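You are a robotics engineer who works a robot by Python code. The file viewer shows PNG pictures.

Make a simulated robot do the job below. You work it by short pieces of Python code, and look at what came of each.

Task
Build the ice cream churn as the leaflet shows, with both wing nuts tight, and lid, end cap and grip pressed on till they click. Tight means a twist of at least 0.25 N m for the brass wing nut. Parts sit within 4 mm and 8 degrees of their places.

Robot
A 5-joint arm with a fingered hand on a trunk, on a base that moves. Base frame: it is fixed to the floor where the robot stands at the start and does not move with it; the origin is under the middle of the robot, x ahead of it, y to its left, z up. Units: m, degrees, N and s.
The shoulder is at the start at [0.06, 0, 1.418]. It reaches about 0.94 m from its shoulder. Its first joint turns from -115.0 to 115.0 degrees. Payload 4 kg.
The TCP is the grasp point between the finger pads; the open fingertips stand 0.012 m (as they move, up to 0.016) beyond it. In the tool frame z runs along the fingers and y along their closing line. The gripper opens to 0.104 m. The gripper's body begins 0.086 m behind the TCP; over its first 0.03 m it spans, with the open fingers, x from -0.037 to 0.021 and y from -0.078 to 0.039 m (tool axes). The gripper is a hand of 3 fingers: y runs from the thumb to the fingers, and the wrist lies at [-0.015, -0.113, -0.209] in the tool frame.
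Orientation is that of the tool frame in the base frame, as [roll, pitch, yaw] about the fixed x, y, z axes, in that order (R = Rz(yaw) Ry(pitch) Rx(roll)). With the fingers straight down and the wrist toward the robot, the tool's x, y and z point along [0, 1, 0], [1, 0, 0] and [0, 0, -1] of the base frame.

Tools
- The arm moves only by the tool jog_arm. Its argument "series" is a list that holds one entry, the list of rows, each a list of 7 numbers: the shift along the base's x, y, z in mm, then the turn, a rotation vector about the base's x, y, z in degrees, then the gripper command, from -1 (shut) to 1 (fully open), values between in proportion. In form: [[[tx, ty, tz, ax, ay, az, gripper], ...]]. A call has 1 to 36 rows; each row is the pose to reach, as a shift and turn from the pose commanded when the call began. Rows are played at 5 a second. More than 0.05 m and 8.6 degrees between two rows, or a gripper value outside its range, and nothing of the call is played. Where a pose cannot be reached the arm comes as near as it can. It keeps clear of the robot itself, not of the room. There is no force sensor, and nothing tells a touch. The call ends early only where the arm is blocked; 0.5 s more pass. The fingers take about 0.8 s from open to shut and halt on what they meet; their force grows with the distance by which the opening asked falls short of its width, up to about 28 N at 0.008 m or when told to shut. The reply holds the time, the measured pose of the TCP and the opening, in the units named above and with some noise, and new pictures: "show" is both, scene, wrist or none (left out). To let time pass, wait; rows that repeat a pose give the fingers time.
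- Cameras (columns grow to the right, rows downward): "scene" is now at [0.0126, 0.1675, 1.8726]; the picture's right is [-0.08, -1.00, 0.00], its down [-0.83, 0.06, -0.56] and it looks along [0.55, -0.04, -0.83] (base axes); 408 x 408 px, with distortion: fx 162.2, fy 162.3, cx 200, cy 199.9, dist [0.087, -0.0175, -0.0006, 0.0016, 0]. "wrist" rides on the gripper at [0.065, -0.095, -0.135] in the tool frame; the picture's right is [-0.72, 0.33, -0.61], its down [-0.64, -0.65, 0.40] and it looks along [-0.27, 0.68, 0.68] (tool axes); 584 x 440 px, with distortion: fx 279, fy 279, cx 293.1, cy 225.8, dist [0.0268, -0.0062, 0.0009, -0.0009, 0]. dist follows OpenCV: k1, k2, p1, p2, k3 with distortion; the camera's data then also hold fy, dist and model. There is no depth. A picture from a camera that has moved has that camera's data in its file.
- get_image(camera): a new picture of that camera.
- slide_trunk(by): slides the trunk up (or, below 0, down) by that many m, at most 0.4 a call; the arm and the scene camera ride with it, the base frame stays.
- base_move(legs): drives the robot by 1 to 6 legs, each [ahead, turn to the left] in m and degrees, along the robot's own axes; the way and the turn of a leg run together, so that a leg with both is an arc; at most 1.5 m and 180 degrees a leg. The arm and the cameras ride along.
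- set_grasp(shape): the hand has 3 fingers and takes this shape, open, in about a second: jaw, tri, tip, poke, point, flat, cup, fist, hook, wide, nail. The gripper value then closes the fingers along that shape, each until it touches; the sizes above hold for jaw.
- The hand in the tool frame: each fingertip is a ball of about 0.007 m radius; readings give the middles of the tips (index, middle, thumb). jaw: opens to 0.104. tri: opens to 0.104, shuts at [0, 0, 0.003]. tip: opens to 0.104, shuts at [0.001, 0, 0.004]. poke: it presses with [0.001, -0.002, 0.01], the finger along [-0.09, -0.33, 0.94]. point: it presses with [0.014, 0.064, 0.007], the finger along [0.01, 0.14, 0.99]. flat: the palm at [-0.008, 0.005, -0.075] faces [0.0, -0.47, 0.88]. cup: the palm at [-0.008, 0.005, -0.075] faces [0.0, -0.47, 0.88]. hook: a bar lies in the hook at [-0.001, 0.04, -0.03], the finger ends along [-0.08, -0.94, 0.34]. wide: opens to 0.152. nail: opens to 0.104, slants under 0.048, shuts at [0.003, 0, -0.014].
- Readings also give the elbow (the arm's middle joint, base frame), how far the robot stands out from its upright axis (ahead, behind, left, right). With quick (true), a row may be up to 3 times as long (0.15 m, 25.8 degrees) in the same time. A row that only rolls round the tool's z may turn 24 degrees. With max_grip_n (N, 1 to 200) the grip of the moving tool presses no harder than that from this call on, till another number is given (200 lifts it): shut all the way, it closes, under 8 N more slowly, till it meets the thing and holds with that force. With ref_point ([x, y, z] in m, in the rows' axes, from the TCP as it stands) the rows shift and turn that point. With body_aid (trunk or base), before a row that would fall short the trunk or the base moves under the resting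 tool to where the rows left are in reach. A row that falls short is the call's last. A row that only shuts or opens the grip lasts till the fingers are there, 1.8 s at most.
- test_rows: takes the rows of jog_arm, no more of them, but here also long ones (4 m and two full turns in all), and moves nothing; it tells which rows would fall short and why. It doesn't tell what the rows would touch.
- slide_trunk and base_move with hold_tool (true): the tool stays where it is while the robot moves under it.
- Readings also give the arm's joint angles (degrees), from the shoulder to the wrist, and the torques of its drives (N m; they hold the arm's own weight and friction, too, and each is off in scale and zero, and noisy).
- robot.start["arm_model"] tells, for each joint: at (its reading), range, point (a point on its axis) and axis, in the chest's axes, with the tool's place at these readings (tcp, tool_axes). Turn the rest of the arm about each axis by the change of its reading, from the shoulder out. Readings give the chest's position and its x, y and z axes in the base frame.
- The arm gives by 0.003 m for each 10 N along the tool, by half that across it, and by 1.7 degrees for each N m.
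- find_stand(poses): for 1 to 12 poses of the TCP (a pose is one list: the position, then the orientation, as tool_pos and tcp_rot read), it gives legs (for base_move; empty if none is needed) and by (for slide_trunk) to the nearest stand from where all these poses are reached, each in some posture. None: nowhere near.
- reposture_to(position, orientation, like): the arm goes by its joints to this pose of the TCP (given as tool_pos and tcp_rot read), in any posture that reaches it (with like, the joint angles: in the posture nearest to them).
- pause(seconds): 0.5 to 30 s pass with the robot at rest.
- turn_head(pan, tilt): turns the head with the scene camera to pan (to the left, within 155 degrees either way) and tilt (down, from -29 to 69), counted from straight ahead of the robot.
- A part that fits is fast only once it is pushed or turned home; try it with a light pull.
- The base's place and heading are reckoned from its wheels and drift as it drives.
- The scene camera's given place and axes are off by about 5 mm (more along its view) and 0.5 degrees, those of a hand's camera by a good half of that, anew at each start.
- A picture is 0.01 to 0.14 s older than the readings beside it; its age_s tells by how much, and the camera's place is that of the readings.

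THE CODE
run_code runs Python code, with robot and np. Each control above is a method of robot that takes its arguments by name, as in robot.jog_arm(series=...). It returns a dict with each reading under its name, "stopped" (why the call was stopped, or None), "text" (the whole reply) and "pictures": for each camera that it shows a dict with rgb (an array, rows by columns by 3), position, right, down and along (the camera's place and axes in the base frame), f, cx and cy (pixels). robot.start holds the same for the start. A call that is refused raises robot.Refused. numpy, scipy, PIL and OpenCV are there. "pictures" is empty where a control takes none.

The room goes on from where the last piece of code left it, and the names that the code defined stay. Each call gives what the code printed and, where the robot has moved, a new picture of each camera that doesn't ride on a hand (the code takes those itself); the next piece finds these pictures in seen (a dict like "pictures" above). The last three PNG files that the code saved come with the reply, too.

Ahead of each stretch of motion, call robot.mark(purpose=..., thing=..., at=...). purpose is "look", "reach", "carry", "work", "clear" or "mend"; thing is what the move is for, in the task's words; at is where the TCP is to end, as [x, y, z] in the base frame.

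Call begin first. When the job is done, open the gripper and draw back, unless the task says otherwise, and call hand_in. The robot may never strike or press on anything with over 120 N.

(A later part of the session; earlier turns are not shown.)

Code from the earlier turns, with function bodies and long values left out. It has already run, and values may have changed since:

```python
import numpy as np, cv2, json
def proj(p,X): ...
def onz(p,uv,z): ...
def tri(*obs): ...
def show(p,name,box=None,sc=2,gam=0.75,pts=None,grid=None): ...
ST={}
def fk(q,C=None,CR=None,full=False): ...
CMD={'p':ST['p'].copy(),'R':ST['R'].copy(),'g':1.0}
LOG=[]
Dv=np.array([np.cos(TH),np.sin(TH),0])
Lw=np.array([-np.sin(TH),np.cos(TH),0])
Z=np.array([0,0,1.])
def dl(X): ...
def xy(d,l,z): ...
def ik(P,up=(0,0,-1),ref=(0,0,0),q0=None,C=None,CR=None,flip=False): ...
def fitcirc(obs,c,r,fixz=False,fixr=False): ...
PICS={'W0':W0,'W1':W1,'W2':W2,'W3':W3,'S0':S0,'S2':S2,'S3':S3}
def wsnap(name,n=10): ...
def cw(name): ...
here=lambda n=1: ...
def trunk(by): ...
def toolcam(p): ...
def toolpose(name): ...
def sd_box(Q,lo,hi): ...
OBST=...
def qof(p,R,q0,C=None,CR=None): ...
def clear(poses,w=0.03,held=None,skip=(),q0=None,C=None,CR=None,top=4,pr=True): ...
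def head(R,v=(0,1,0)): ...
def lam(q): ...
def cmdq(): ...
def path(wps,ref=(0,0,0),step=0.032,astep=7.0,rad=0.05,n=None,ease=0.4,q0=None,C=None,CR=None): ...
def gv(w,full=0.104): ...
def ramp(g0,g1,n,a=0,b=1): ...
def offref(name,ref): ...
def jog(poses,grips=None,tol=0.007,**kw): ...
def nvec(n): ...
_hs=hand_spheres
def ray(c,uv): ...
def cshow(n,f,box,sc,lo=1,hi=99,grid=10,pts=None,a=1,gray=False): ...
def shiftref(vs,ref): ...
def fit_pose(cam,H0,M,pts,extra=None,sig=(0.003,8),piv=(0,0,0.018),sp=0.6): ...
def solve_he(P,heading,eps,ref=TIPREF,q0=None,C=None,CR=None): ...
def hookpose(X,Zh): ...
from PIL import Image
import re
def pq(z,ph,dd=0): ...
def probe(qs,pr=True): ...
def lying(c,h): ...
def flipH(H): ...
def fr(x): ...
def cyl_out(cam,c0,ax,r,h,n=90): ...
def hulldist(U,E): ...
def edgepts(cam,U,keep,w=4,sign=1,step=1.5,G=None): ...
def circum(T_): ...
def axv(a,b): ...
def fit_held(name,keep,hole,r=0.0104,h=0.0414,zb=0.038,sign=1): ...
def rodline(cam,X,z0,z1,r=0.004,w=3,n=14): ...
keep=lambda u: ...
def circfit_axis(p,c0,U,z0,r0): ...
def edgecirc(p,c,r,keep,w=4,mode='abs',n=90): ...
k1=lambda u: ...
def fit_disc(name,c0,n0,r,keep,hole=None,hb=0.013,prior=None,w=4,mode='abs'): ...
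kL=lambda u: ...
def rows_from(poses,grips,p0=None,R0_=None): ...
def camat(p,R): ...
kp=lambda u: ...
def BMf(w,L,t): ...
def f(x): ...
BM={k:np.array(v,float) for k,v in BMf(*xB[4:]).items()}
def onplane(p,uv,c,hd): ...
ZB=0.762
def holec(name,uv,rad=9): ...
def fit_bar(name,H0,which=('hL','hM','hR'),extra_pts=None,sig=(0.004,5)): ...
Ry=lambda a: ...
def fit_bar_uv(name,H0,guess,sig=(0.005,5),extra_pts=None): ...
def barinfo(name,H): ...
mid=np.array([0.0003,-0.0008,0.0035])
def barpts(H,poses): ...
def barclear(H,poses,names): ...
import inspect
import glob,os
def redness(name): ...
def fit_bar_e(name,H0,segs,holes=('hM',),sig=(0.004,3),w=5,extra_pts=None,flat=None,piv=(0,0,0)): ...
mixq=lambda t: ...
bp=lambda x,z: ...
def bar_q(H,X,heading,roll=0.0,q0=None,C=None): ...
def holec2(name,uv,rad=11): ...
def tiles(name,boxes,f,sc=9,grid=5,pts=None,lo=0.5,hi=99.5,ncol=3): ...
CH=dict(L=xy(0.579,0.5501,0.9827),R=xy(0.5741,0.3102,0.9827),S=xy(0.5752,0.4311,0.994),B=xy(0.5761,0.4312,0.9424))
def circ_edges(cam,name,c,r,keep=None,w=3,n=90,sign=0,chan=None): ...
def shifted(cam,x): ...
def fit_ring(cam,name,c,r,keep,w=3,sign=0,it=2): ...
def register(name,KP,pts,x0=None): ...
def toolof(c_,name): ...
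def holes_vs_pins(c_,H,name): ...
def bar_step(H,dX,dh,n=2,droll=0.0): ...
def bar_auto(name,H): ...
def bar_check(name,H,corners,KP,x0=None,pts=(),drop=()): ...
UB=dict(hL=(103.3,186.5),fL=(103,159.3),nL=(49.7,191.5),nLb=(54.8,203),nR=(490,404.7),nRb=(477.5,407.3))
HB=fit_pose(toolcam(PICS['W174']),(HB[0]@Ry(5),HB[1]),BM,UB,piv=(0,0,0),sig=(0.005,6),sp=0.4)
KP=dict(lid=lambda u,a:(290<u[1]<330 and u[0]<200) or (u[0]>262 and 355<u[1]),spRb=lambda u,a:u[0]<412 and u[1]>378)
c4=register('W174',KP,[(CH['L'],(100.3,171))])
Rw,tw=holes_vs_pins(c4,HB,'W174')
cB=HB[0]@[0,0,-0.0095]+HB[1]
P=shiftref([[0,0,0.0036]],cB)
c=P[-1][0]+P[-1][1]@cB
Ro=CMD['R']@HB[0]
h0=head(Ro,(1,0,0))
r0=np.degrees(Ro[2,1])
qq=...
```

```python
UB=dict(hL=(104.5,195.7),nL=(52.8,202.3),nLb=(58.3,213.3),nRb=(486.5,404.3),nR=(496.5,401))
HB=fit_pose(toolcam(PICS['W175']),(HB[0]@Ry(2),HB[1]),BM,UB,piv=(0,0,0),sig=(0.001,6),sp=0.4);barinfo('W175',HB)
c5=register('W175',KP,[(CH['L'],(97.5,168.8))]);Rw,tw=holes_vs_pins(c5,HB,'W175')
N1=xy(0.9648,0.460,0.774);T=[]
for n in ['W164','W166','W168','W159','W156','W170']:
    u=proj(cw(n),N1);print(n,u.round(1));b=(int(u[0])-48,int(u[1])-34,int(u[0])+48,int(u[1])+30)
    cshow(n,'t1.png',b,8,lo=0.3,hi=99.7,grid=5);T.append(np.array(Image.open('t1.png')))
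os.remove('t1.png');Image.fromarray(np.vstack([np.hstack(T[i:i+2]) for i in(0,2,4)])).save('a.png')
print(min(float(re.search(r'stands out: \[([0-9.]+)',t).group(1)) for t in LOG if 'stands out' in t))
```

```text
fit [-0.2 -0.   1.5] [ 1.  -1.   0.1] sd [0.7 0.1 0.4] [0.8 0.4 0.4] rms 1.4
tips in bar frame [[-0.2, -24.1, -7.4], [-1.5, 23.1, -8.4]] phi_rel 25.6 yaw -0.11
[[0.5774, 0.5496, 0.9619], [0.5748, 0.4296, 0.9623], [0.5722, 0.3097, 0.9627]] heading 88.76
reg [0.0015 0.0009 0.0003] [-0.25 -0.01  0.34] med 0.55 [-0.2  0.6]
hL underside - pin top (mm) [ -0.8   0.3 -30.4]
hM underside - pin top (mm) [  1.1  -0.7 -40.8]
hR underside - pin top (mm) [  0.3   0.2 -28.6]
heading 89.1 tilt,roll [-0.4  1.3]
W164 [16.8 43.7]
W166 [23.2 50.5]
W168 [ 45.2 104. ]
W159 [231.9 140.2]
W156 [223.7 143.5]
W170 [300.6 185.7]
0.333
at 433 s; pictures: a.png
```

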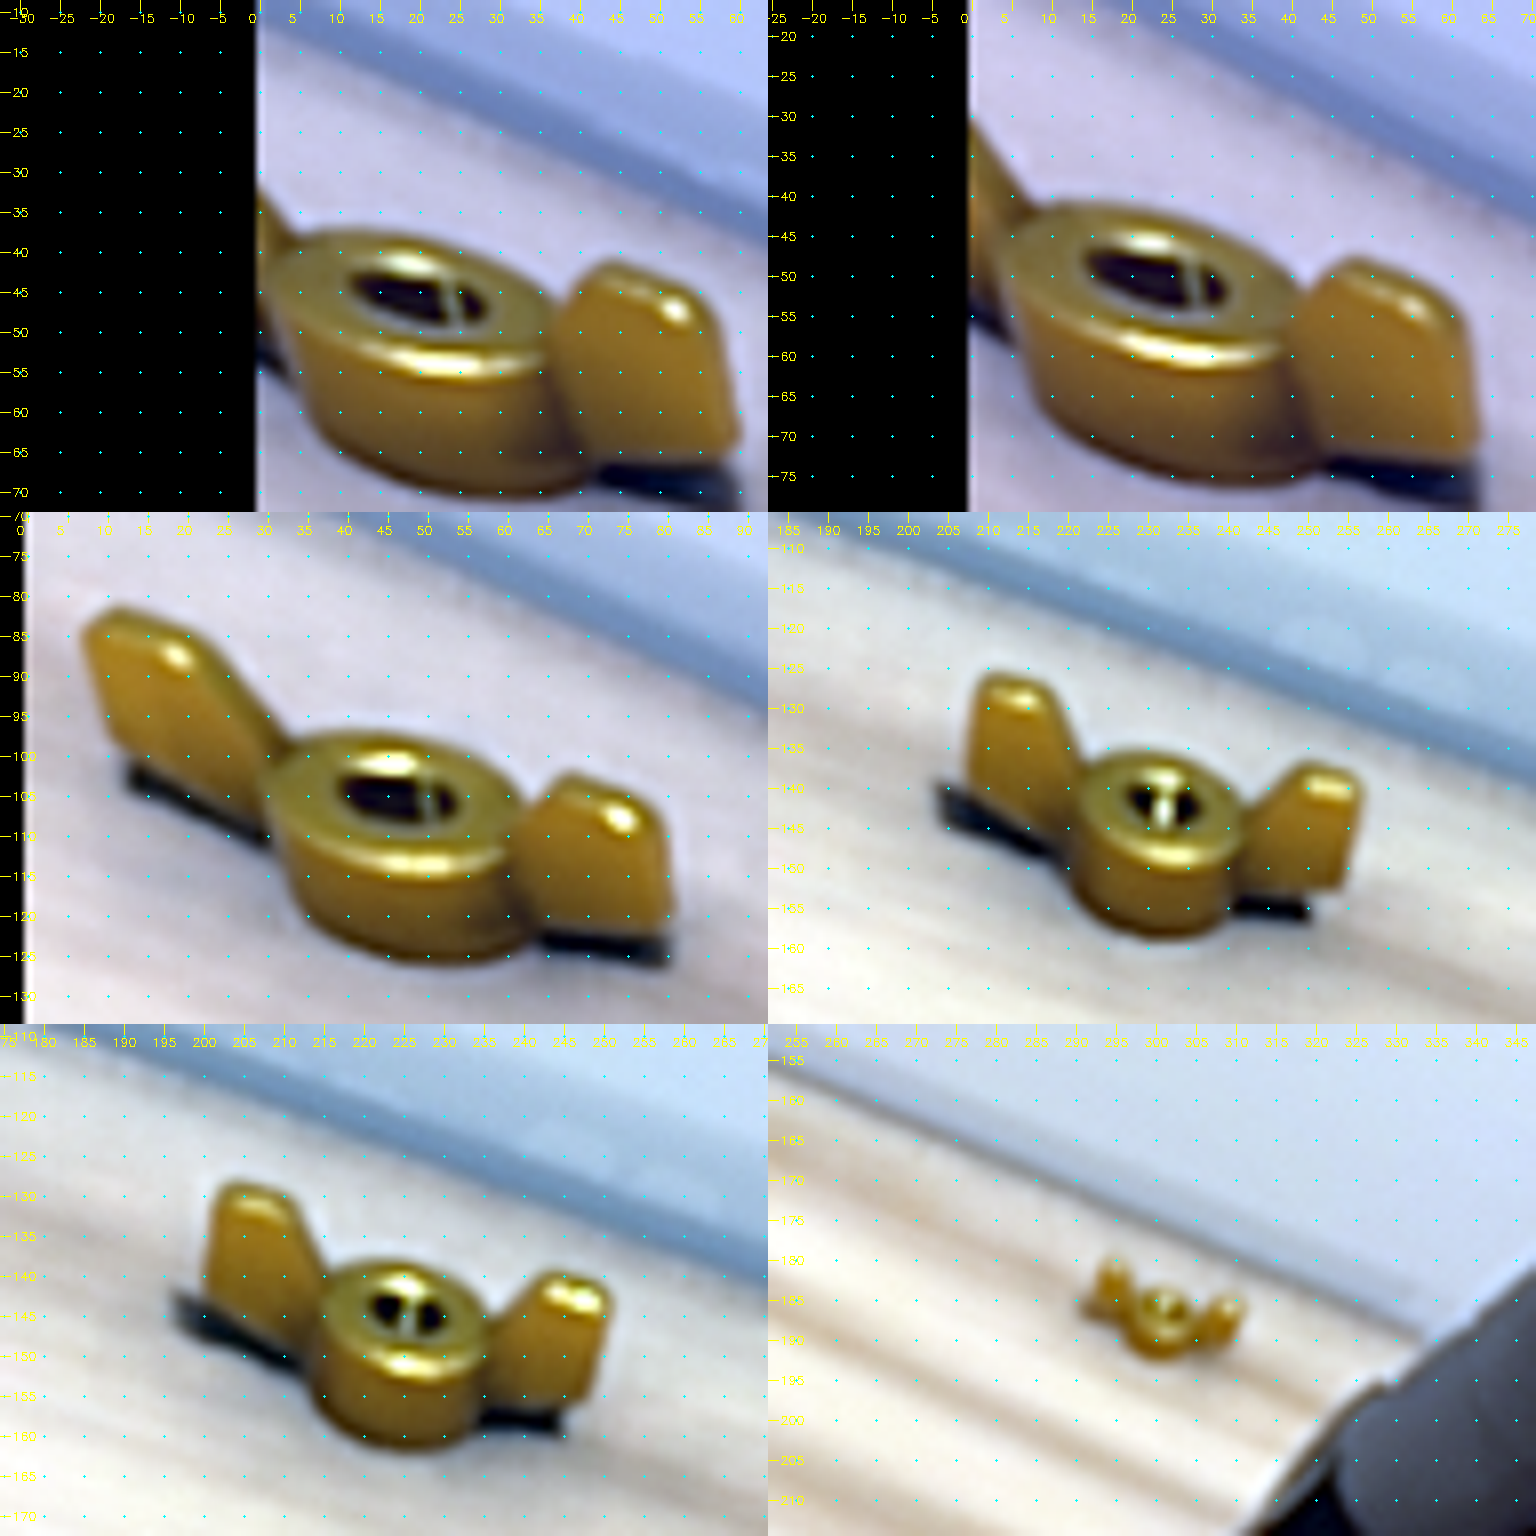

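```python
X,r_=tri((cw('W168'),(46.8,105)),(cw('W159'),(232,141.7)),(cw('W156'),(225.2,144.7)),(cw('W166'),(23,50.7)),(cw('W164'),(20,45.6)),(cw('W170'),(301.3,185.7)));print(dl(X),r_)
def vheight(p,top,foot_ring,r0=0.0098):
    "ring: top centre pixel and pixels of the lower outline; bottom on the bench"
    c,r,e=fitcirc([(p,np.array(foot_ring,float))],np.r_[onz(p,top,0.772)[:2],ZB],r0,fixz=True,fixr=True);o,dv=ray(p,top);t=((c-o)[:2]@dv[:2])/(dv[:2]@dv[:2]);return dl(c).round(4),dl(o+dv*t).round(4),round(e,2)
for r0 in(0.0095,0.0102):
    print(vheight(cw('W168'),(46.8,105),[(34,118.5),(39,123),(45,125.3),(51,126.2),(57,125.8),(62,123.6)],r0))
    print(vheight(cw('W159'),(232,141.7),[(220.8,152),(223.5,156),(228,158.2),(232,158.8),(237,158),(240,156)],r0))
for n,pts in(('W168',[(29.5,103.3),(62.6,108.5),(44,96.9),(36,97.5),(55,99.6)]),('W159',[(221.3,140.5),(242.3,143.7),(230,135),(238,137.3),(224,136.6)])):
    print(fitcirc([(cw(n),np.array(pts))],X,0.01,fixz=True)[1:])
for a,b_ in(((7.5,83.5),(208.7,127)),((11,100),(207.3,140.5)),((79,106),(257,138.3)),((81,122),(254.5,152.8)),((68,102),(249.5,136.8)),((21,85),(217,127))):
    Y,e=tri((cw('W168'),a),(cw('W159'),b_));v=dl(Y)-dl(X);print(v.round(4),'r',np.hypot(*v[:2]).round(4),'head',np.degrees(np.arctan2(v[1],v[0])).round(1),e.round(4))
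N1=X
```

```text
[0.9644 0.4589 0.7739] [0.0002 0.0011 0.0004 0.0009 0.0007 0.0009]
(array([0.9652, 0.4594, 0.762 ]), array([0.9652, 0.4593, 0.7733]), np.float64(0.12))
(array([0.9643, 0.4596, 0.762 ]), array([0.9642, 0.4596, 0.7729]), np.float64(0.16))
(array([0.9659, 0.4597, 0.762 ]), array([0.9659, 0.4598, 0.7726]), np.float64(0.2))
(array([0.965 , 0.4599, 0.762 ]), array([0.9651, 0.4597, 0.7723]), np.float64(0.27))
(np.float64(0.009088601017386982), np.float64(0.041626208222872954))
(np.float64(0.00895949954889174), np.float64(0.2765048509826845))
[-0.0019  0.0212  0.0064] r 0.0213 head 95.2 [0. 0.]
[-0.0037  0.0208 -0.0058] r 0.0211 head 100.0 [0. 0.]
[ 0.0056 -0.0188  0.0071] r 0.0196 head -73.4 [0.0001 0.0001]
[ 0.0042 -0.0199 -0.0069] r 0.0203 head -78.2 [0.0004 0.0004]
[ 0.0044 -0.0123  0.0071] r 0.013 head -70.4 [0.0004 0.0004]
[0.0015 0.0153 0.0069] r 0.0154 head 84.5 [0.0001 0.0001]
at 433 s; pictures: none, as the robot has not moved
```

```python
OBST['bridge']=lambda Q:sd_box(Q,[0.555,0.293,0.953],[0.597,0.567,0.9627])
C0=ST['C'].copy()
for zs in(1.33,1.31,1.29,1.27,1.25):
    C=C0.copy();C[2]=zs
    q=solve_he(np.r_[N1[:2],ZB+0.008],9,-1,mid,q0=[-18,80,40,20,10],C=C);print(zs,q.round(1),round(solve_he.e,2),end=' ');clear([fk(q,C)],0.036,q0=q,C=C,skip=('table',))
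for zs in(1.29,1.33,1.36,1.39,1.43):
    C=C0.copy();C[2]=zs
    for X,nm in((CH['L'],'L'),):
        for h in(80,36,8):
            q=solve_he(np.r_[X[:2],0.975],h,-1,mid,q0=[-45,60,120,-40,0],C=C);print(zs,nm,h,q.round(1),'lam',lam(q).round(0),round(solve_he.e,2),end=' ');clear([fk(q,C)],0.02,q0=q,C=C,skip=('studL','bridge','spacerL'),top=2)
```

```text
1.33 [-18.  114.6  13.    8.8  11.2] 5.85 clear: [('wall', 10, 0, [0.003, 0.042, -0.035]), ('lid', 69, 0, 'arm'), ('spacerR', 70, 0, 'arm'), ('studR', 79, 0, 'arm')]
1.31 [-18.  112.   13.   15.4  10.2] 1.27 clear: [('wall', 5, 0, [0.003, 0.042, -0.035]), ('spacerR', 70, 0, 'arm'), ('lid', 71, 0, 'arm'), ('studR', 81, 0, 'arm')]
1.29 [-18.  102.7  27.6  11.2  10. ] 0.0 clear: [('wall', 4, 0, [0.003, 0.042, -0.035]), ('lid', 85, 0, 'arm'), ('spacerR', 88, 0, 'arm'), ('pack2', 108, 0, 'arm')]
1.27 [-18.   96.9  36.1   8.6  10. ] 0.0 clear: [('wall', 4, 0, [0.003, 0.042, -0.035]), ('lid', 91, 0, 'arm'), ('spacerR', 96, 0, 'arm'), ('pack2', 114, 0, 'arm')]
1.25 [-18.   92.3  42.    7.2  10. ] 0.0 clear: [('wall', 4, 0, [0.003, 0.042, -0.035]), ('lid', 94, 0, 'arm'), ('spacerR', 99, 0, 'arm'), ('pack2', 118, 0, 'arm')]
1.29 L 80 [-49.   41.5 135.7 -43.7 -41.7] lam 46.0 0.0 clear: [('lid', 49, 0, [0.0, -0.023, -0.01]), ('pack1', 61, 0, [0.0, -0.023, -0.01])]
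1.29 L 36 [-44.5  39.4 132.3 -30.    9.4] lam 38.0 0.0 clear: [('lid', 51, 0, [0.0, -0.023, -0.01]), ('pack1', 62, 0, [0.0, -0.023, -0.01])]
1.29 L 8 [-42.5  44.8 137.5 -49.7  43.6] lam 47.0 0.0 clear: [('lid', 49, 0, [0.0, -0.023, -0.01]), ('pack1', 62, 0, [0.0, -0.023, -0.01])]
1.33 L 80 [-49.   49.4 132.5 -48.4 -41.7] lam 46.0 0.0 clear: [('lid', 49, 0, [0.0, -0.023, -0.01]), ('pack1', 61, 0, [0.0, -0.023, -0.01])]
1.33 L 36 [-44.5  46.9 129.5 -34.8   9.4] lam 38.0 0.0 clear: [('lid', 51, 0, [0.0, -0.023, -0.01]), ('pack1', 62, 0, [0.0, -0.023, -0.01])]
1.33 L 8 [-42.5  52.9 133.9 -54.1  43.6] lam 47.0 0.0 clear: [('lid', 49, 0, [0.0, -0.023, -0.01]), ('pack1', 62, 0, [0.0, -0.023, -0.01])]
1.36 L 80 [-49.   55.1 129.6 -51.2 -41.7] lam 46.0 0.0 clear: [('lid', 49, 0, [0.0, -0.023, -0.01]), ('pack1', 61, 0, [0.0, -0.023, -0.01])]
1.36 L 36 [-44.5  52.4 127.  -37.8   9.4] lam 38.0 0.0 clear: [('lid', 51, 0, [0.0, -0.023, -0.01]), ('pack1', 62, 0, [0.0, -0.023, -0.01])]
1.36 L 8 [-42.5  58.7 130.7 -56.7  43.6] lam 47.0 0.0 clear: [('lid', 49, 0, [0.0, -0.023, -0.01]), ('pack1', 62, 0, [0.0, -0.023, -0.01])]
1.39 L 80 [-49.   60.7 126.4 -53.6 -41.7] lam 46.0 0.0 clear: [('lid', 49, 0, [0.0, -0.023, -0.01]), ('pack1', 61, 0, [0.0, -0.023, -0.01])]
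1.39 L 36 [-44.5  57.9 124.  -40.3   9.4] lam 38.0 0.0 clear: [('lid', 51, 0, [0.0, -0.023, -0.01]), ('pack1', 62, 0, [0.0, -0.023, -0.01])]
1.39 L 8 [-42.5  64.3 127.1 -58.8  43.6] lam 47.0 0.0 clear: [('lid', 49, 0, [0.0, -0.023, -0.01]), ('pack1', 62, 0, [0.0, -0.023, -0.01])]
1.43 L 80 [-49.   67.9 121.4 -55.8 -41.7] lam 46.0 0.0 clear: [('lid', 49, 0, [0.0, -0.023, -0.01]), ('pack1', 61, 0, [0.0, -0.023, -0.01])]
1.43 L 36 [-44.5  65.  119.5 -42.9   9.4] lam 38.0 0.0 clear: [('lid', 51, 0, [0.0, -0.023, -0.01]), ('pack1', 62, 0, [0.0, -0.023, -0.01])]
1.43 L 8 [-42.5  71.5 121.8 -60.6  43.6] lam 47.0 0.0 clear: [('lid', 49, 0, [0.0, -0.023, -0.01]), ('pack1', 62, 0, [0.0, -0.023, -0.01])]
at 433 s; pictures: none, as the robot has not moved
```

```python
for st in sorted(set(p['station'] for p in PICS.values() if 'station' in p)):
    zs=[(n,round(float(p['C'][2]),2)) for n,p in PICS.items() if p.get('station')==st and 'C' in p];print(st,min(zs,key=lambda t:t[1]),max(zs,key=lambda t:t[1]),len(zs))
print(sorted(set((round(float(p['C'][0]),3),round(float(p['C'][1]),3)) for p in PICS.values() if 'C' in p)))
print(OBST['wall'](np.array([[1.0,0.4,0.9]])))
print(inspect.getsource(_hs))
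for n,(a,b_) in dict(W169=((180.5,20),(179,125)),W170=((198.5,20),(200,125))).items():
    p=cw(n);print(n,dl(p['position']).round(3),[np.degrees(np.arctan2(ray(p,u)[1]@Lw,ray(p,u)[1]@Dv)).round(2) for u in(a,b_)])
for n in ('W166','W168','W159'):
    p=cw(n);show(PICS[n],'t_%s.png'%n,(0,0,380,220),sc=3,gam=0.7,pts=proj(p,np.array([xy(d_,l_,ZB) for d_ in(1.0,1.01,1.02,1.03) for l_ in np.arange(0.25,0.6,0.03)])))
Image.fromarray(np.vstack([np.array(Image.open('t_%s.png'%n)) for n in('W166','W159')])).save('a.png')
for n in ('W166','W168','W159'): os.remove('t_%s.png'%n)
```

```text
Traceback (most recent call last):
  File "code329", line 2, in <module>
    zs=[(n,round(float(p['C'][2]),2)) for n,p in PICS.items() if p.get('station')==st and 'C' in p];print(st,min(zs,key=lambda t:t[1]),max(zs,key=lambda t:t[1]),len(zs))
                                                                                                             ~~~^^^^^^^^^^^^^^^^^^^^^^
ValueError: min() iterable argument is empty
at 433 s; pictures: none, as the robot has not moved
```

```python
zs=[(n,round(float(p['C'][2]),2)) for n,p in PICS.items() if 'C' in p];print(sorted(zs,key=lambda t:t[1])[:8],max(zs,key=lambda t:t[1]),len(zs))
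print(sorted(set((round(float(p['C'][0]),3),round(float(p['C'][1]),3)) for p in PICS.values() if 'C' in p)))
print(OBST['wall'](np.array([[1.0,0.4,0.9]])))
for n,(a,b_) in dict(W169=((180.5,20),(179,125)),W170=((198.5,20),(200,125))).items():
    p=cw(n);print(n,dl(p['position']).round(3),[np.degrees(np.arctan2(ray(p,u)[1]@Lw,ray(p,u)[1]@Dv)).round(2) for u in(a,b_)])
T=[]
for n in ('W166','W159'):
    p=cw(n);show(PICS[n],'t1.png',(0,0,380,220),sc=3,gam=0.7,pts=proj(p,np.array([xy(d_,l_,ZB) for d_ in(1.0,1.02,1.04) for l_ in np.arange(0.25,0.6,0.03)])));T.append(np.array(Image.open('t1.png')))
os.remove('t1.png');Image.fromarray(np.vstack(T)).save('a.png')
```

```text
[('W4', 1.22), ('W5', 1.22), ('W6', 1.22), ('W20', 1.31), ('W140', 1.31), ('W141', 1.31), ('W142', 1.31), ('W87', 1.37)] ('W49', 1.45) 172
[(0.251, 0.165), (0.252, 0.164), (0.252, 0.165), (0.252, 0.166), (0.253, 0.164), (0.253, 0.165), (0.253, 0.166), (0.253, 0.167), (0.254, 0.164), (0.254, 0.165), (0.254, 0.166), (0.254, 0.167), (0.255, 0.164), (0.255, 0.165), (0.255, 0.166), (0.256, 0.165)]
[0.02]
W169 [0.503 0.423 1.18 ] [np.float64(31.33), np.float64(31.29)]
W170 [0.477 0.429 1.16 ] [np.float64(29.54), np.float64(29.24)]
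at 433 s; pictures: a.png
```

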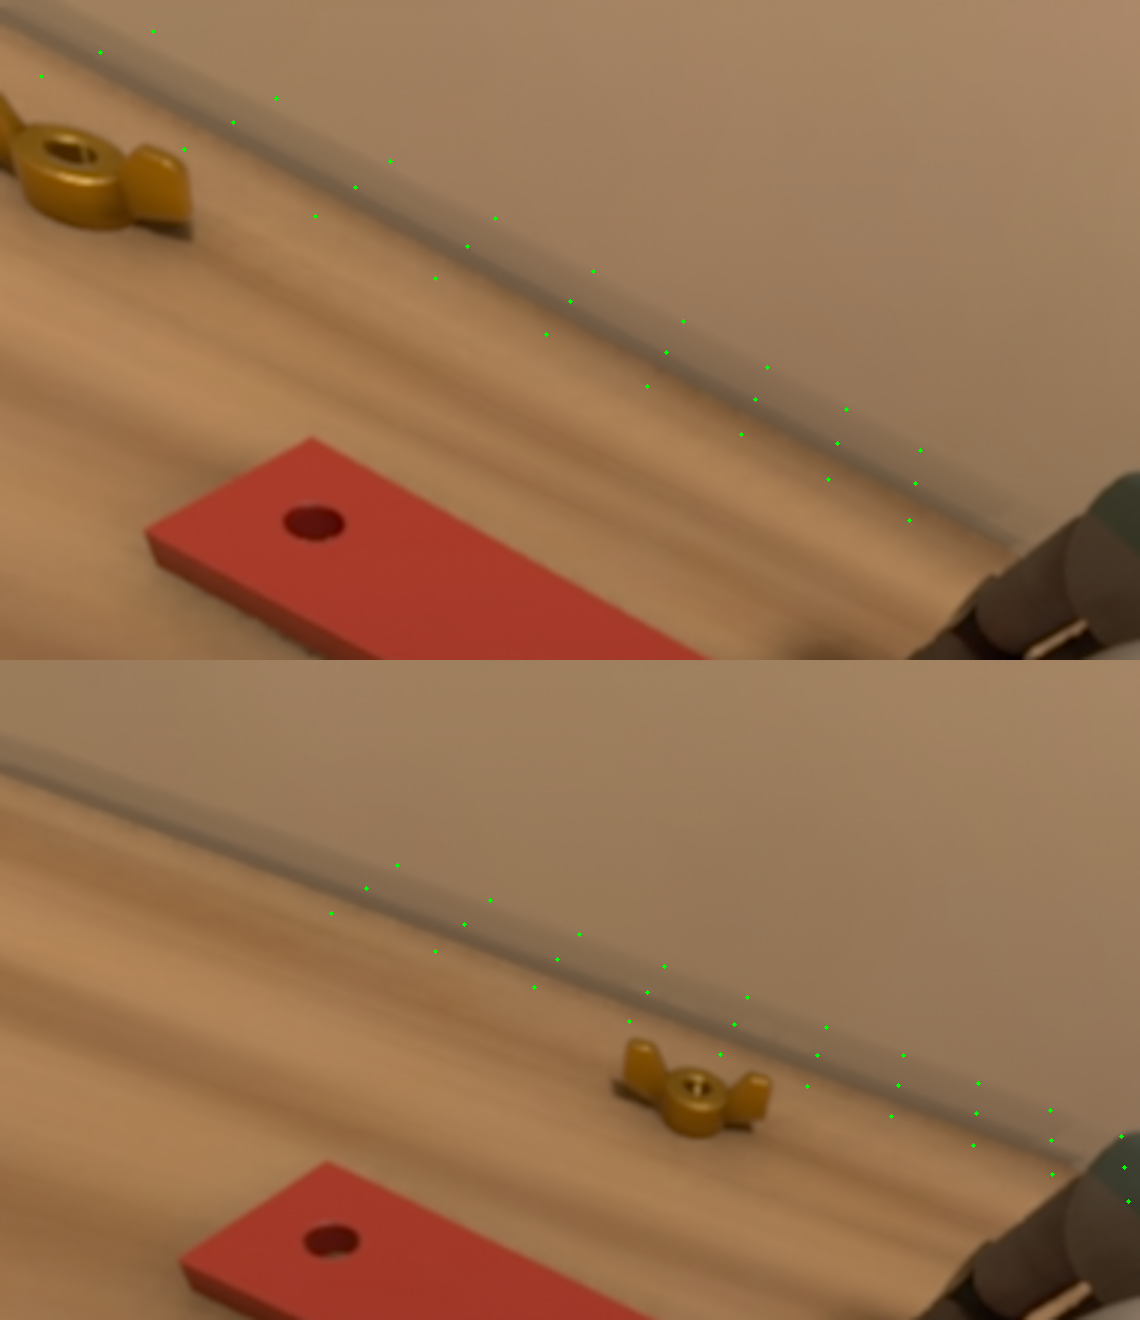

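```python
c=CMD['p']+CMD['R']@mid;q0=cmdq();Cn=ST['C'].copy();Cn[2]=1.285;dzt=ST['C'][2]-1.285
pre=np.r_[N1[:2],ZB+0.008+0.022]-0.006*nvec(25)
qn=solve_he(pre,25,-0.5,mid,q0=[-18,90,40,10,0],C=Cn);print(qn,dzt)
robot.mark(purpose='clear',thing='bridge',at=[float(v) for v in c+[0,0,0.06]])
P=here(2)+path([c+[0,0,0.066],(xy(0.76,0.445,1.015),40,q0[4]*0.4),(pre+[0,0,dzt],lam(qn),qn[4])],ref=mid,rad=0.03,step=0.03,ease=0.6)
G=[gv(0.054)]*8+ramp(gv(0.054),gv(0.028),len(P)-8,0,0.7)
print(len(P));clear(P[:8],0.054,skip=('bridge',));clear(P[8:],0.04)
jog(P[:6],G[:6],max_grip_n=200) if False else None
robot.mark(purpose='reach',thing='brass wing nut',at=[float(v) for v in np.r_[N1[:2],ZB+0.0115]])
jog(P,G,max_grip_n=200)
W=wsnap('W176',6)
show(PICS['W176'],'w.png',sc=2,gam=0.7,pts=proj(cw('W176'),N1))
```

```text
[-18.9366  94.3163  39.3493   8.4658  -8.9469] 0.10160000000000013
18
clear: [('shaft', 14, 0, [-0.01, 0.006, -0.041]), ('lid', 15, 0, [0.0, -0.038, -0.01]), ('can', 34, 0, [0.0, -0.038, -0.01]), ('pack4', 36, 0, [0.0, -0.038, -0.01])]
clear: [('wall', 14, 9, [0.003, 0.043, -0.035]), ('lid', 87, 1, [0.0, -0.032, -0.01]), ('pack3', 100, 0, [0.0, -0.032, -0.01]), ('bridge', 103, 0, [0.0, -0.032, -0.01])]
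t 438.1 dl [0.9592 0.4564 0.897 ] err [-0.5 -0.2 -0.1] [ 0.1  0.1 -0.1] w 0.0264 q [-19.   94.8  38.3   9.1  -8.9] tq [  0.53 -21.55  -6.98  -0.57  -0.04] zc 1.3869
W176 vs cmd: read [-0.5 -0.2 -0.1] [ 0.06  0.11 -0.06] cam [0.5 0.5 0.4] [ 0.06  0.04 -0.05] fk [1.  0.9 0.4] [0.03 0.05 0.03]
at 438 s; pictures: scene, w.png
```

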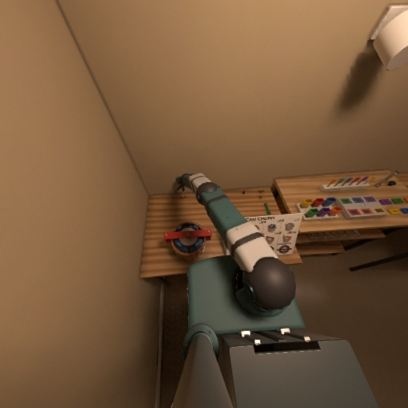

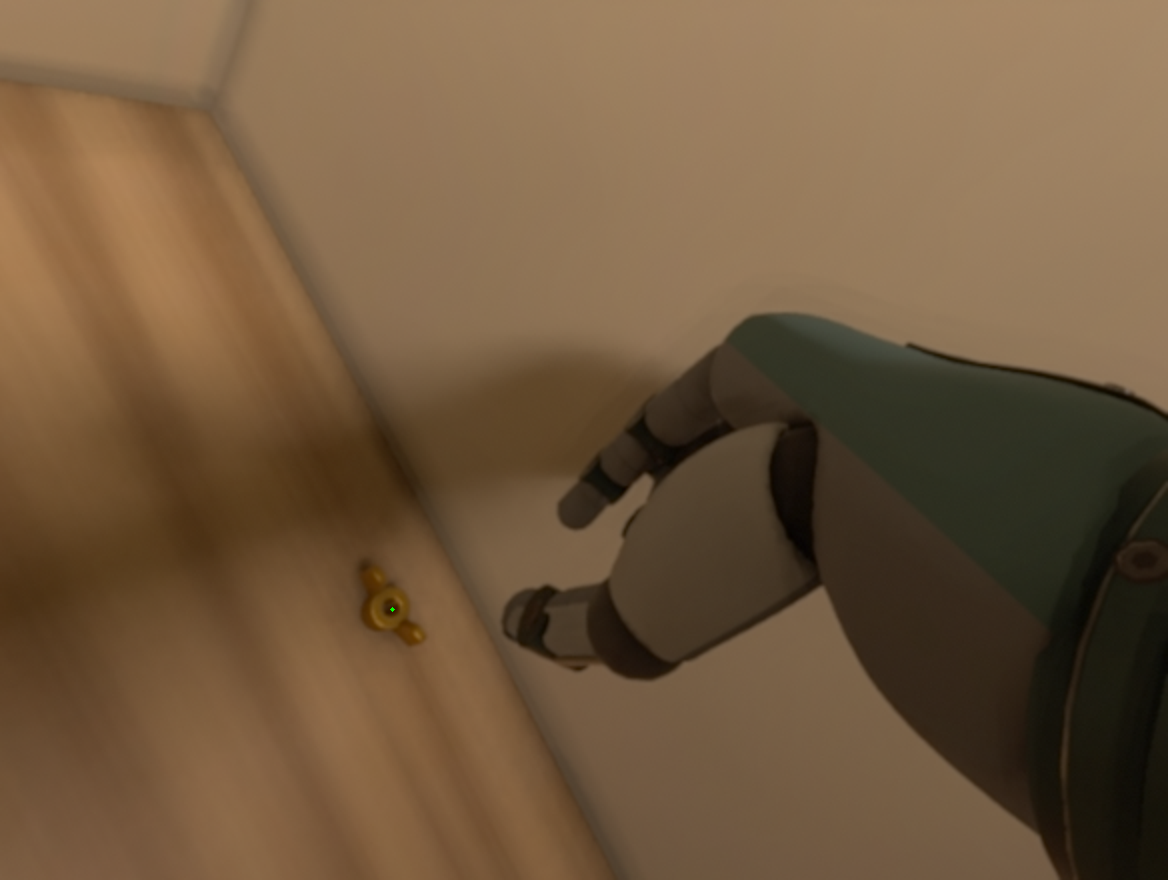

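```python
trunk(-0.102)
W=wsnap('W177',10)
u=proj(cw('W177'),N1);print(u)
cshow('W177','a.png',(int(u[0])-70,int(u[1])-60,int(u[0])+70,int(u[1])+50),8,lo=0.3,hi=99.7,grid=5,pts=u)
```

```text
trunk None [0.2535 0.1656 1.2856] err [0.4 0.3 1.3] t 439.9
W177 vs cmd: read [0.4 0.3 1.3] [ 0.1  -0.08 -0.14] cam [0.7 0.  0.7] [ 0.06 -0.18  0.08] fk [ 0.2 -0.5  0.5] [ 0.1  -0.06 -0.15]
[263.0735 278.8615]
at 440 s; pictures: scene, a.png
```

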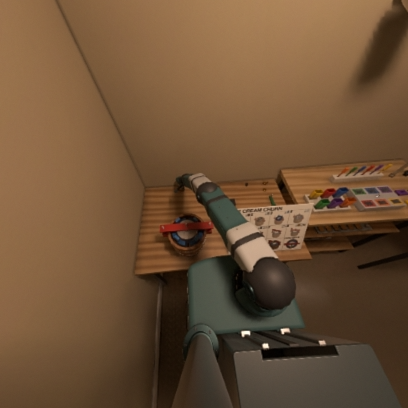

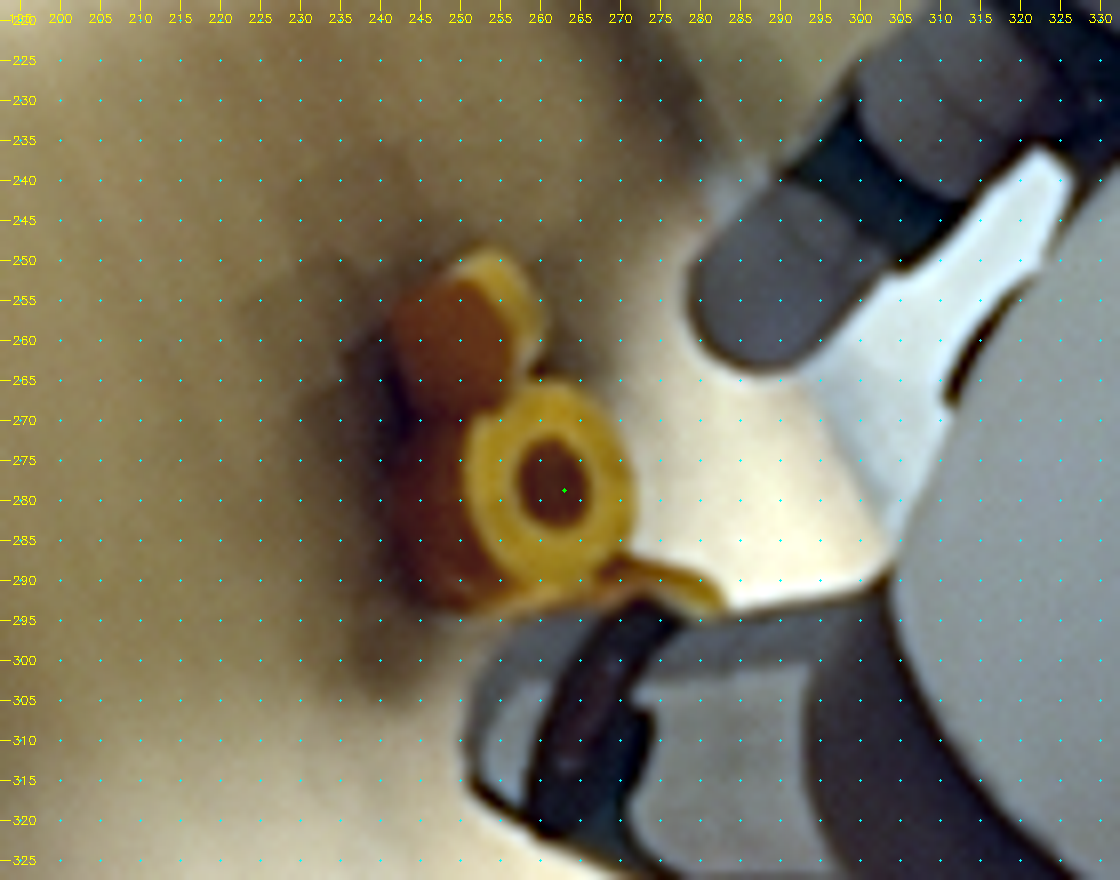

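```python
p=cw('W177');Xn=onz(p,(261.7,278.0),0.7733);print(dl(Xn),tri((p,(261.7,278.0)),(cw('W168'),(46.8,105)),(cw('W159'),(232,141.7)))[0]@np.c_[Dv,Lw,Z],dl(N1))
T_=PICS['W177']['tips'];print(T_);mN=np.array([0.0002,-0.001,0.0035])
O=offref('W177',mN);print(O)
g=np.r_[Xn[:2],ZB+0.0088]-O*[1,1,0]
q0=cmdq();P=path([g+[0,0,0.012],g],ref=mN,n=4,rad=0.006,ease=0.7)
jog(P,gv(0.028));print(ST['fingertips'])
W=wsnap('W178',10)
u=proj(cw('W178'),Xn);print(u)
cshow('W178','a.png',(int(u[0])-60,int(u[1])-55,int(u[0])+60,int(u[1])+50),9,lo=0.3,hi=99.7,grid=5,pts=u)
```

```text
[0.9642 0.4598 0.7733] [0.9653 0.4597 0.7724] [0.9644 0.4589 0.7739]
[[ 0.0007  0.019   0.0045]
 [-0.0087 -0.0034 -0.0469]
 [-0.0006 -0.0222  0.0029]]
[0.0007 0.     0.0007]
t 441.1 dl [0.9648 0.4595 0.7731] err [ 0.3 -0.7 -1.2] [ 0.1  0.  -0.3] w 0.0268 q [-19.  103.3  24.6  14.3  -8.8] tq [  0.48 -21.12  -7.38  -0.65  -0.06] zc 1.2857
[[0.0007, 0.019, 0.0045], [-0.0087, -0.0034, -0.0469], [-0.0006, -0.0222, 0.0029]]
W178 vs cmd: read [ 0.3 -0.7 -1.2] [ 0.07  0.02 -0.3 ] cam [ 1.6 -0.6 -0.2] [ 0.03 -0.03 -0.07] fk [ 0.2 -0.9 -0.1] [ 0.08  0.05 -0.2 ]
[279.2899 278.3787]
at 441 s; pictures: scene, a.png
```

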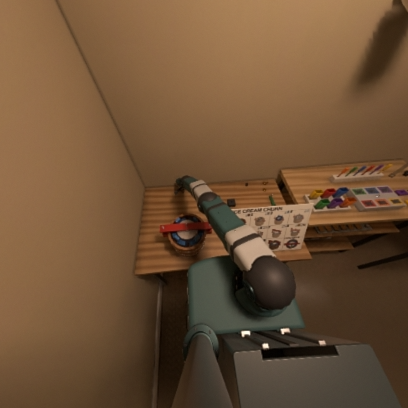

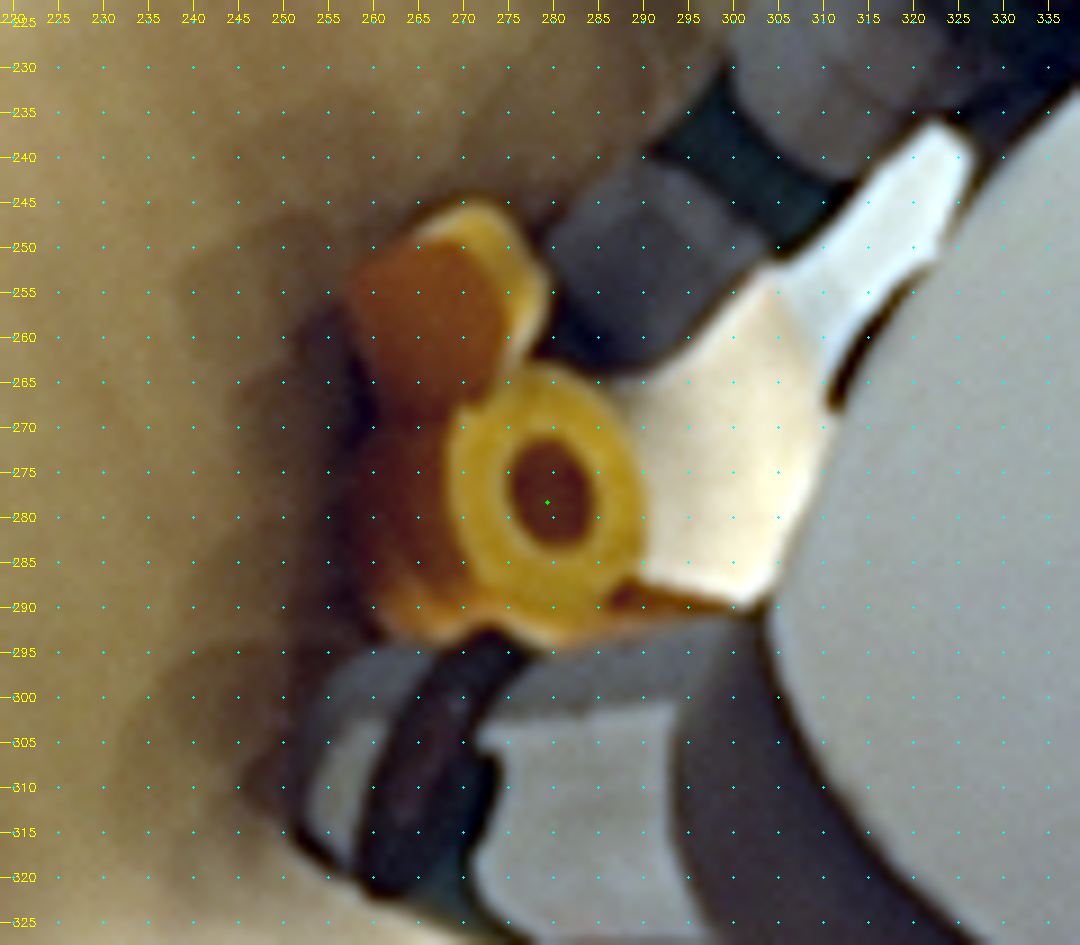

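```python
p=cw('W178');Xn=onz(p,(279.7,277.3),0.7733);tp,tR=toolpose('W178');nt=(Xn-tp)@tR;print(dl(Xn),nt.round(4),'up',(tR.T@Z).round(3))
a=tR.T@Z;cen=nt+a*((0.0035-nt[2])/a[2]);print('axis at tip level',cen.round(4))
dv=tR@np.r_[cen[0]-0.0002,cen[1]+0.001,0];dv[2]=-0.0006;print(dl(dv))
P=shiftref([dv],mN)
jog(P+P,[gv(0.028),-1.0],max_grip_n=9);print(ST['fingertips'])
W=wsnap('W179',10)
cshow('W179','a.png',(220,225,340,330),9,lo=0.3,hi=99.7,grid=5)
```

```text
[0.9649 0.4602 0.7733] [ 0.0007 -0.0009  0.0007] up [-0.095  0.009 -0.995]
axis at tip level [ 0.001  -0.0009  0.0035]
[-0.0003  0.0008 -0.0006]
t 442.6 dl [0.9652 0.4599 0.7726] err [ 0.9 -1.2 -1.1] [ 0.1  0.  -0.4] w 0.0153 q [-19.  103.8  23.8  14.5  -8.7] tq [  0.42 -20.7   -7.64  -0.62  -0.05] zc 1.2856
[[0.0, 0.0136, 0.0043], [-0.0091, -0.0043, -0.052], [0.0, -0.0132, 0.003]]
W179 vs cmd: read [ 0.9 -1.2 -1.1] [ 0.08  0.02 -0.36] cam [ 2.5 -1.7 -0. ] [ 0.16 -0.11 -0.11] fk [ 0.6 -1.6 -0.6] [ 0.15 -0.04 -0.34]
at 443 s; pictures: scene, a.png
```

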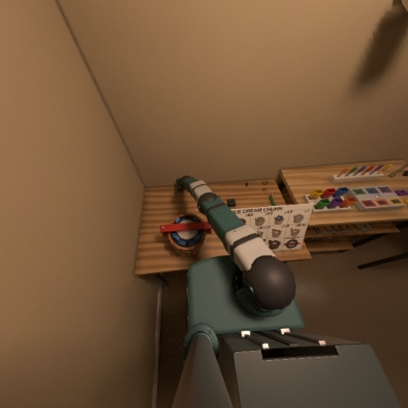

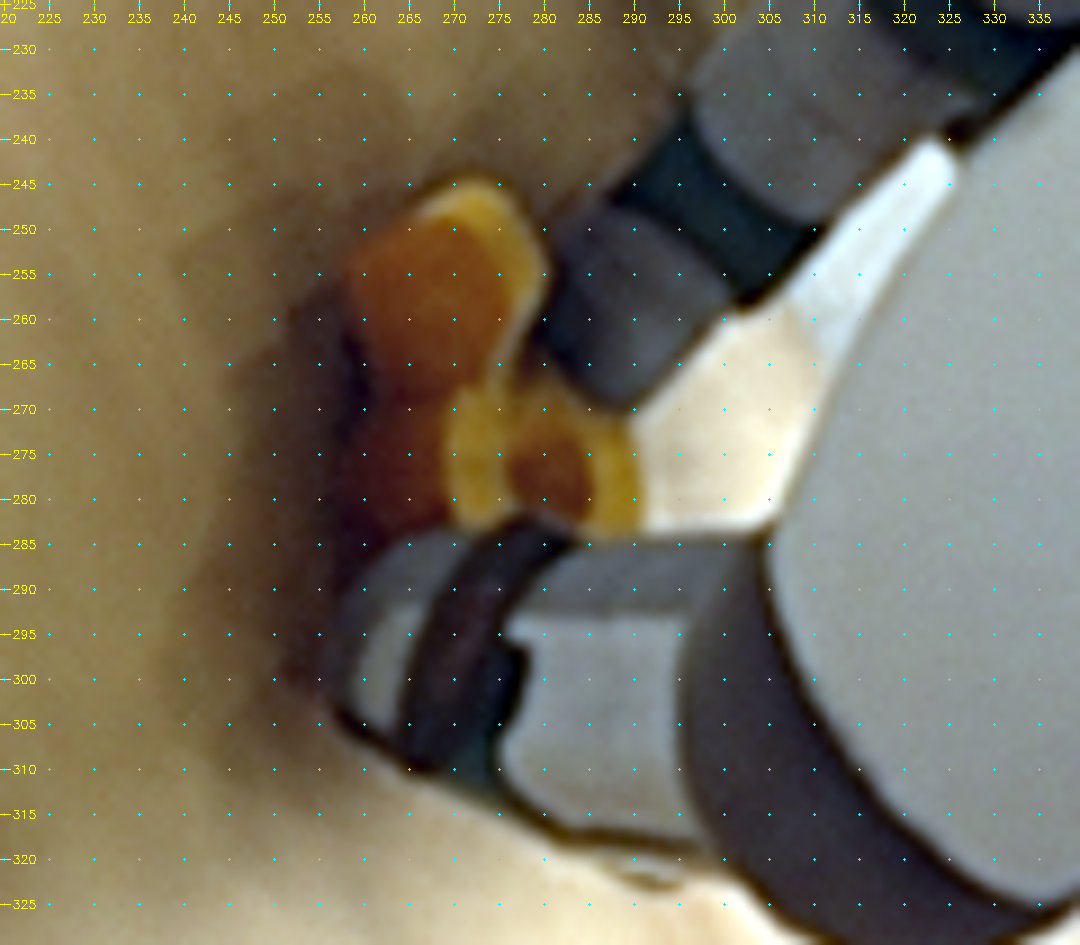

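```python
p=cw('W179');Xn=onz(p,(280.3,277.2),0.7733);tp,tR=toolpose('W179');nt=(Xn-tp)@tR;aN=tR.T@Z;print(nt,aN)
nb=nt-aN*0.0113
WH=tR.T@nvec(99)
qL,e=ik(np.r_[CH['L'][:2],0.99],aN,nb,q0=[-45,40,130,-30,-9]);print(qL,e,head(fk(qL)[1]),head(fk(qL)[1],WH))
qm=[-25,60,80,-10,-9]
print(probe([qm,qL]))
for h in(86,66,46,26,6):
    q=solve_he(np.r_[CH['L'][:2],0.971],h,-0.5,mid,q0=qL);print(h,q.round(1),probe([qm,qL,q]))
for z in(1.0,1.02,1.04):
    q,e=ik(np.r_[CH['L'][:2],z],aN,nb,q0=qL);print(z,q.round(1),probe([qm,q]))
```

```text
[ 0.0005 -0.0008  0.0004] [-0.0932  0.0112 -0.9956]
[-45.9405  33.9289 132.6153 -24.5128  -8.7067] 2.158315511241341e-08 51.81298260870087 125.71819861068802
OK
86 [-49.6  43.4 137.  -50.4 -49.6] OK
66 [-47.5  39.3 132.4 -32.  -24.9] OK
46 [-45.4  38.9 131.2 -27.7  -2.1] OK
26 [-43.7  40.  133.3 -32.7  21. ] OK
6 [-42.4  45.4 137.8 -51.3  46.4] OK
1.0 [-45.9  32.1 133.  -23.1  -8.7] OK
1.02 [-45.9  28.5 133.6 -20.1  -8.7] OK
1.04 [-45.9  24.9 134.  -16.9  -8.7] OK
at 443 s; pictures: scene
```

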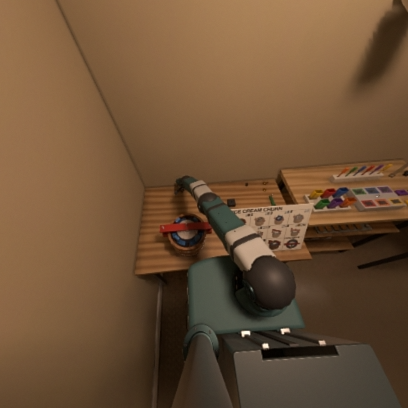

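```python
c=CMD['p']+CMD['R']@nb;q0=cmdq();O=np.array([0.0008,-0.0003,-0.0003])
Xh=np.r_[CH['L'][:2],0.998]-O
qh,e=ik(Xh,aN,nb,q0=qL)
P=path([c+[0,0,0.035]-0.008*Dv,(xy(0.84,0.51,0.95),None,None),(xy(0.64,0.55,1.025),lam(qh),qh[4]),(Xh+[0,0,0.006],lam(qh),qh[4]),(Xh,lam(qh),qh[4])],ref=nb,rad=0.06,step=0.03,ease=0.75)
print(len(P));clear(P,0.016,skip=('table',))
robot.mark(purpose='carry',thing='brass wing nut',at=[float(v) for v in np.r_[CH['L'][:2],0.982]])
jog(P,-1.0);print(ST['fingertips'])
W=wsnap('W180',12)
show(PICS['W180'],'w.png',sc=2,gam=0.7,pts=proj(cw('W180'),np.array(list(CH.values()))))
cshow('W180','a.png',(205,225,325,330),9,lo=0.3,hi=99.7,grid=5)
```

```text
18
clear: [('wall', 18, 0, [-0.012, 0.028, -0.08]), ('studL', 33, 17, [0.0, -0.021, -0.01]), ('bridge', 49, 17, [0.0, -0.021, -0.01]), ('spacerL', 58, 17, [0.0, -0.021, -0.01])]
t 446.7 dl [0.5794 0.5477 1.0077] err [-0.3 -2.8 -2.3] [ 0.2  0.  -0.3] w 0.0138 q [-45.9  32.5 133.2 -23.7  -8.4] tq [ -0.05 -12.25  -3.71  -0.63  -0.03] zc 1.2857
[[0.0, 0.0136, 0.0043], [-0.0075, -0.0012, -0.0589], [0.0, -0.0132, 0.003]]
W180 vs cmd: read [-0.3 -2.8 -2.3] [ 0.15  0.04 -0.33] cam [ 1.  -0.9 -1.3] [ 0.19  0.02 -0.29] fk [-0.5 -1.1 -0.9] [ 0.18  0.07 -0.37]
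at 447 s; pictures: scene, w.png, a.png
```

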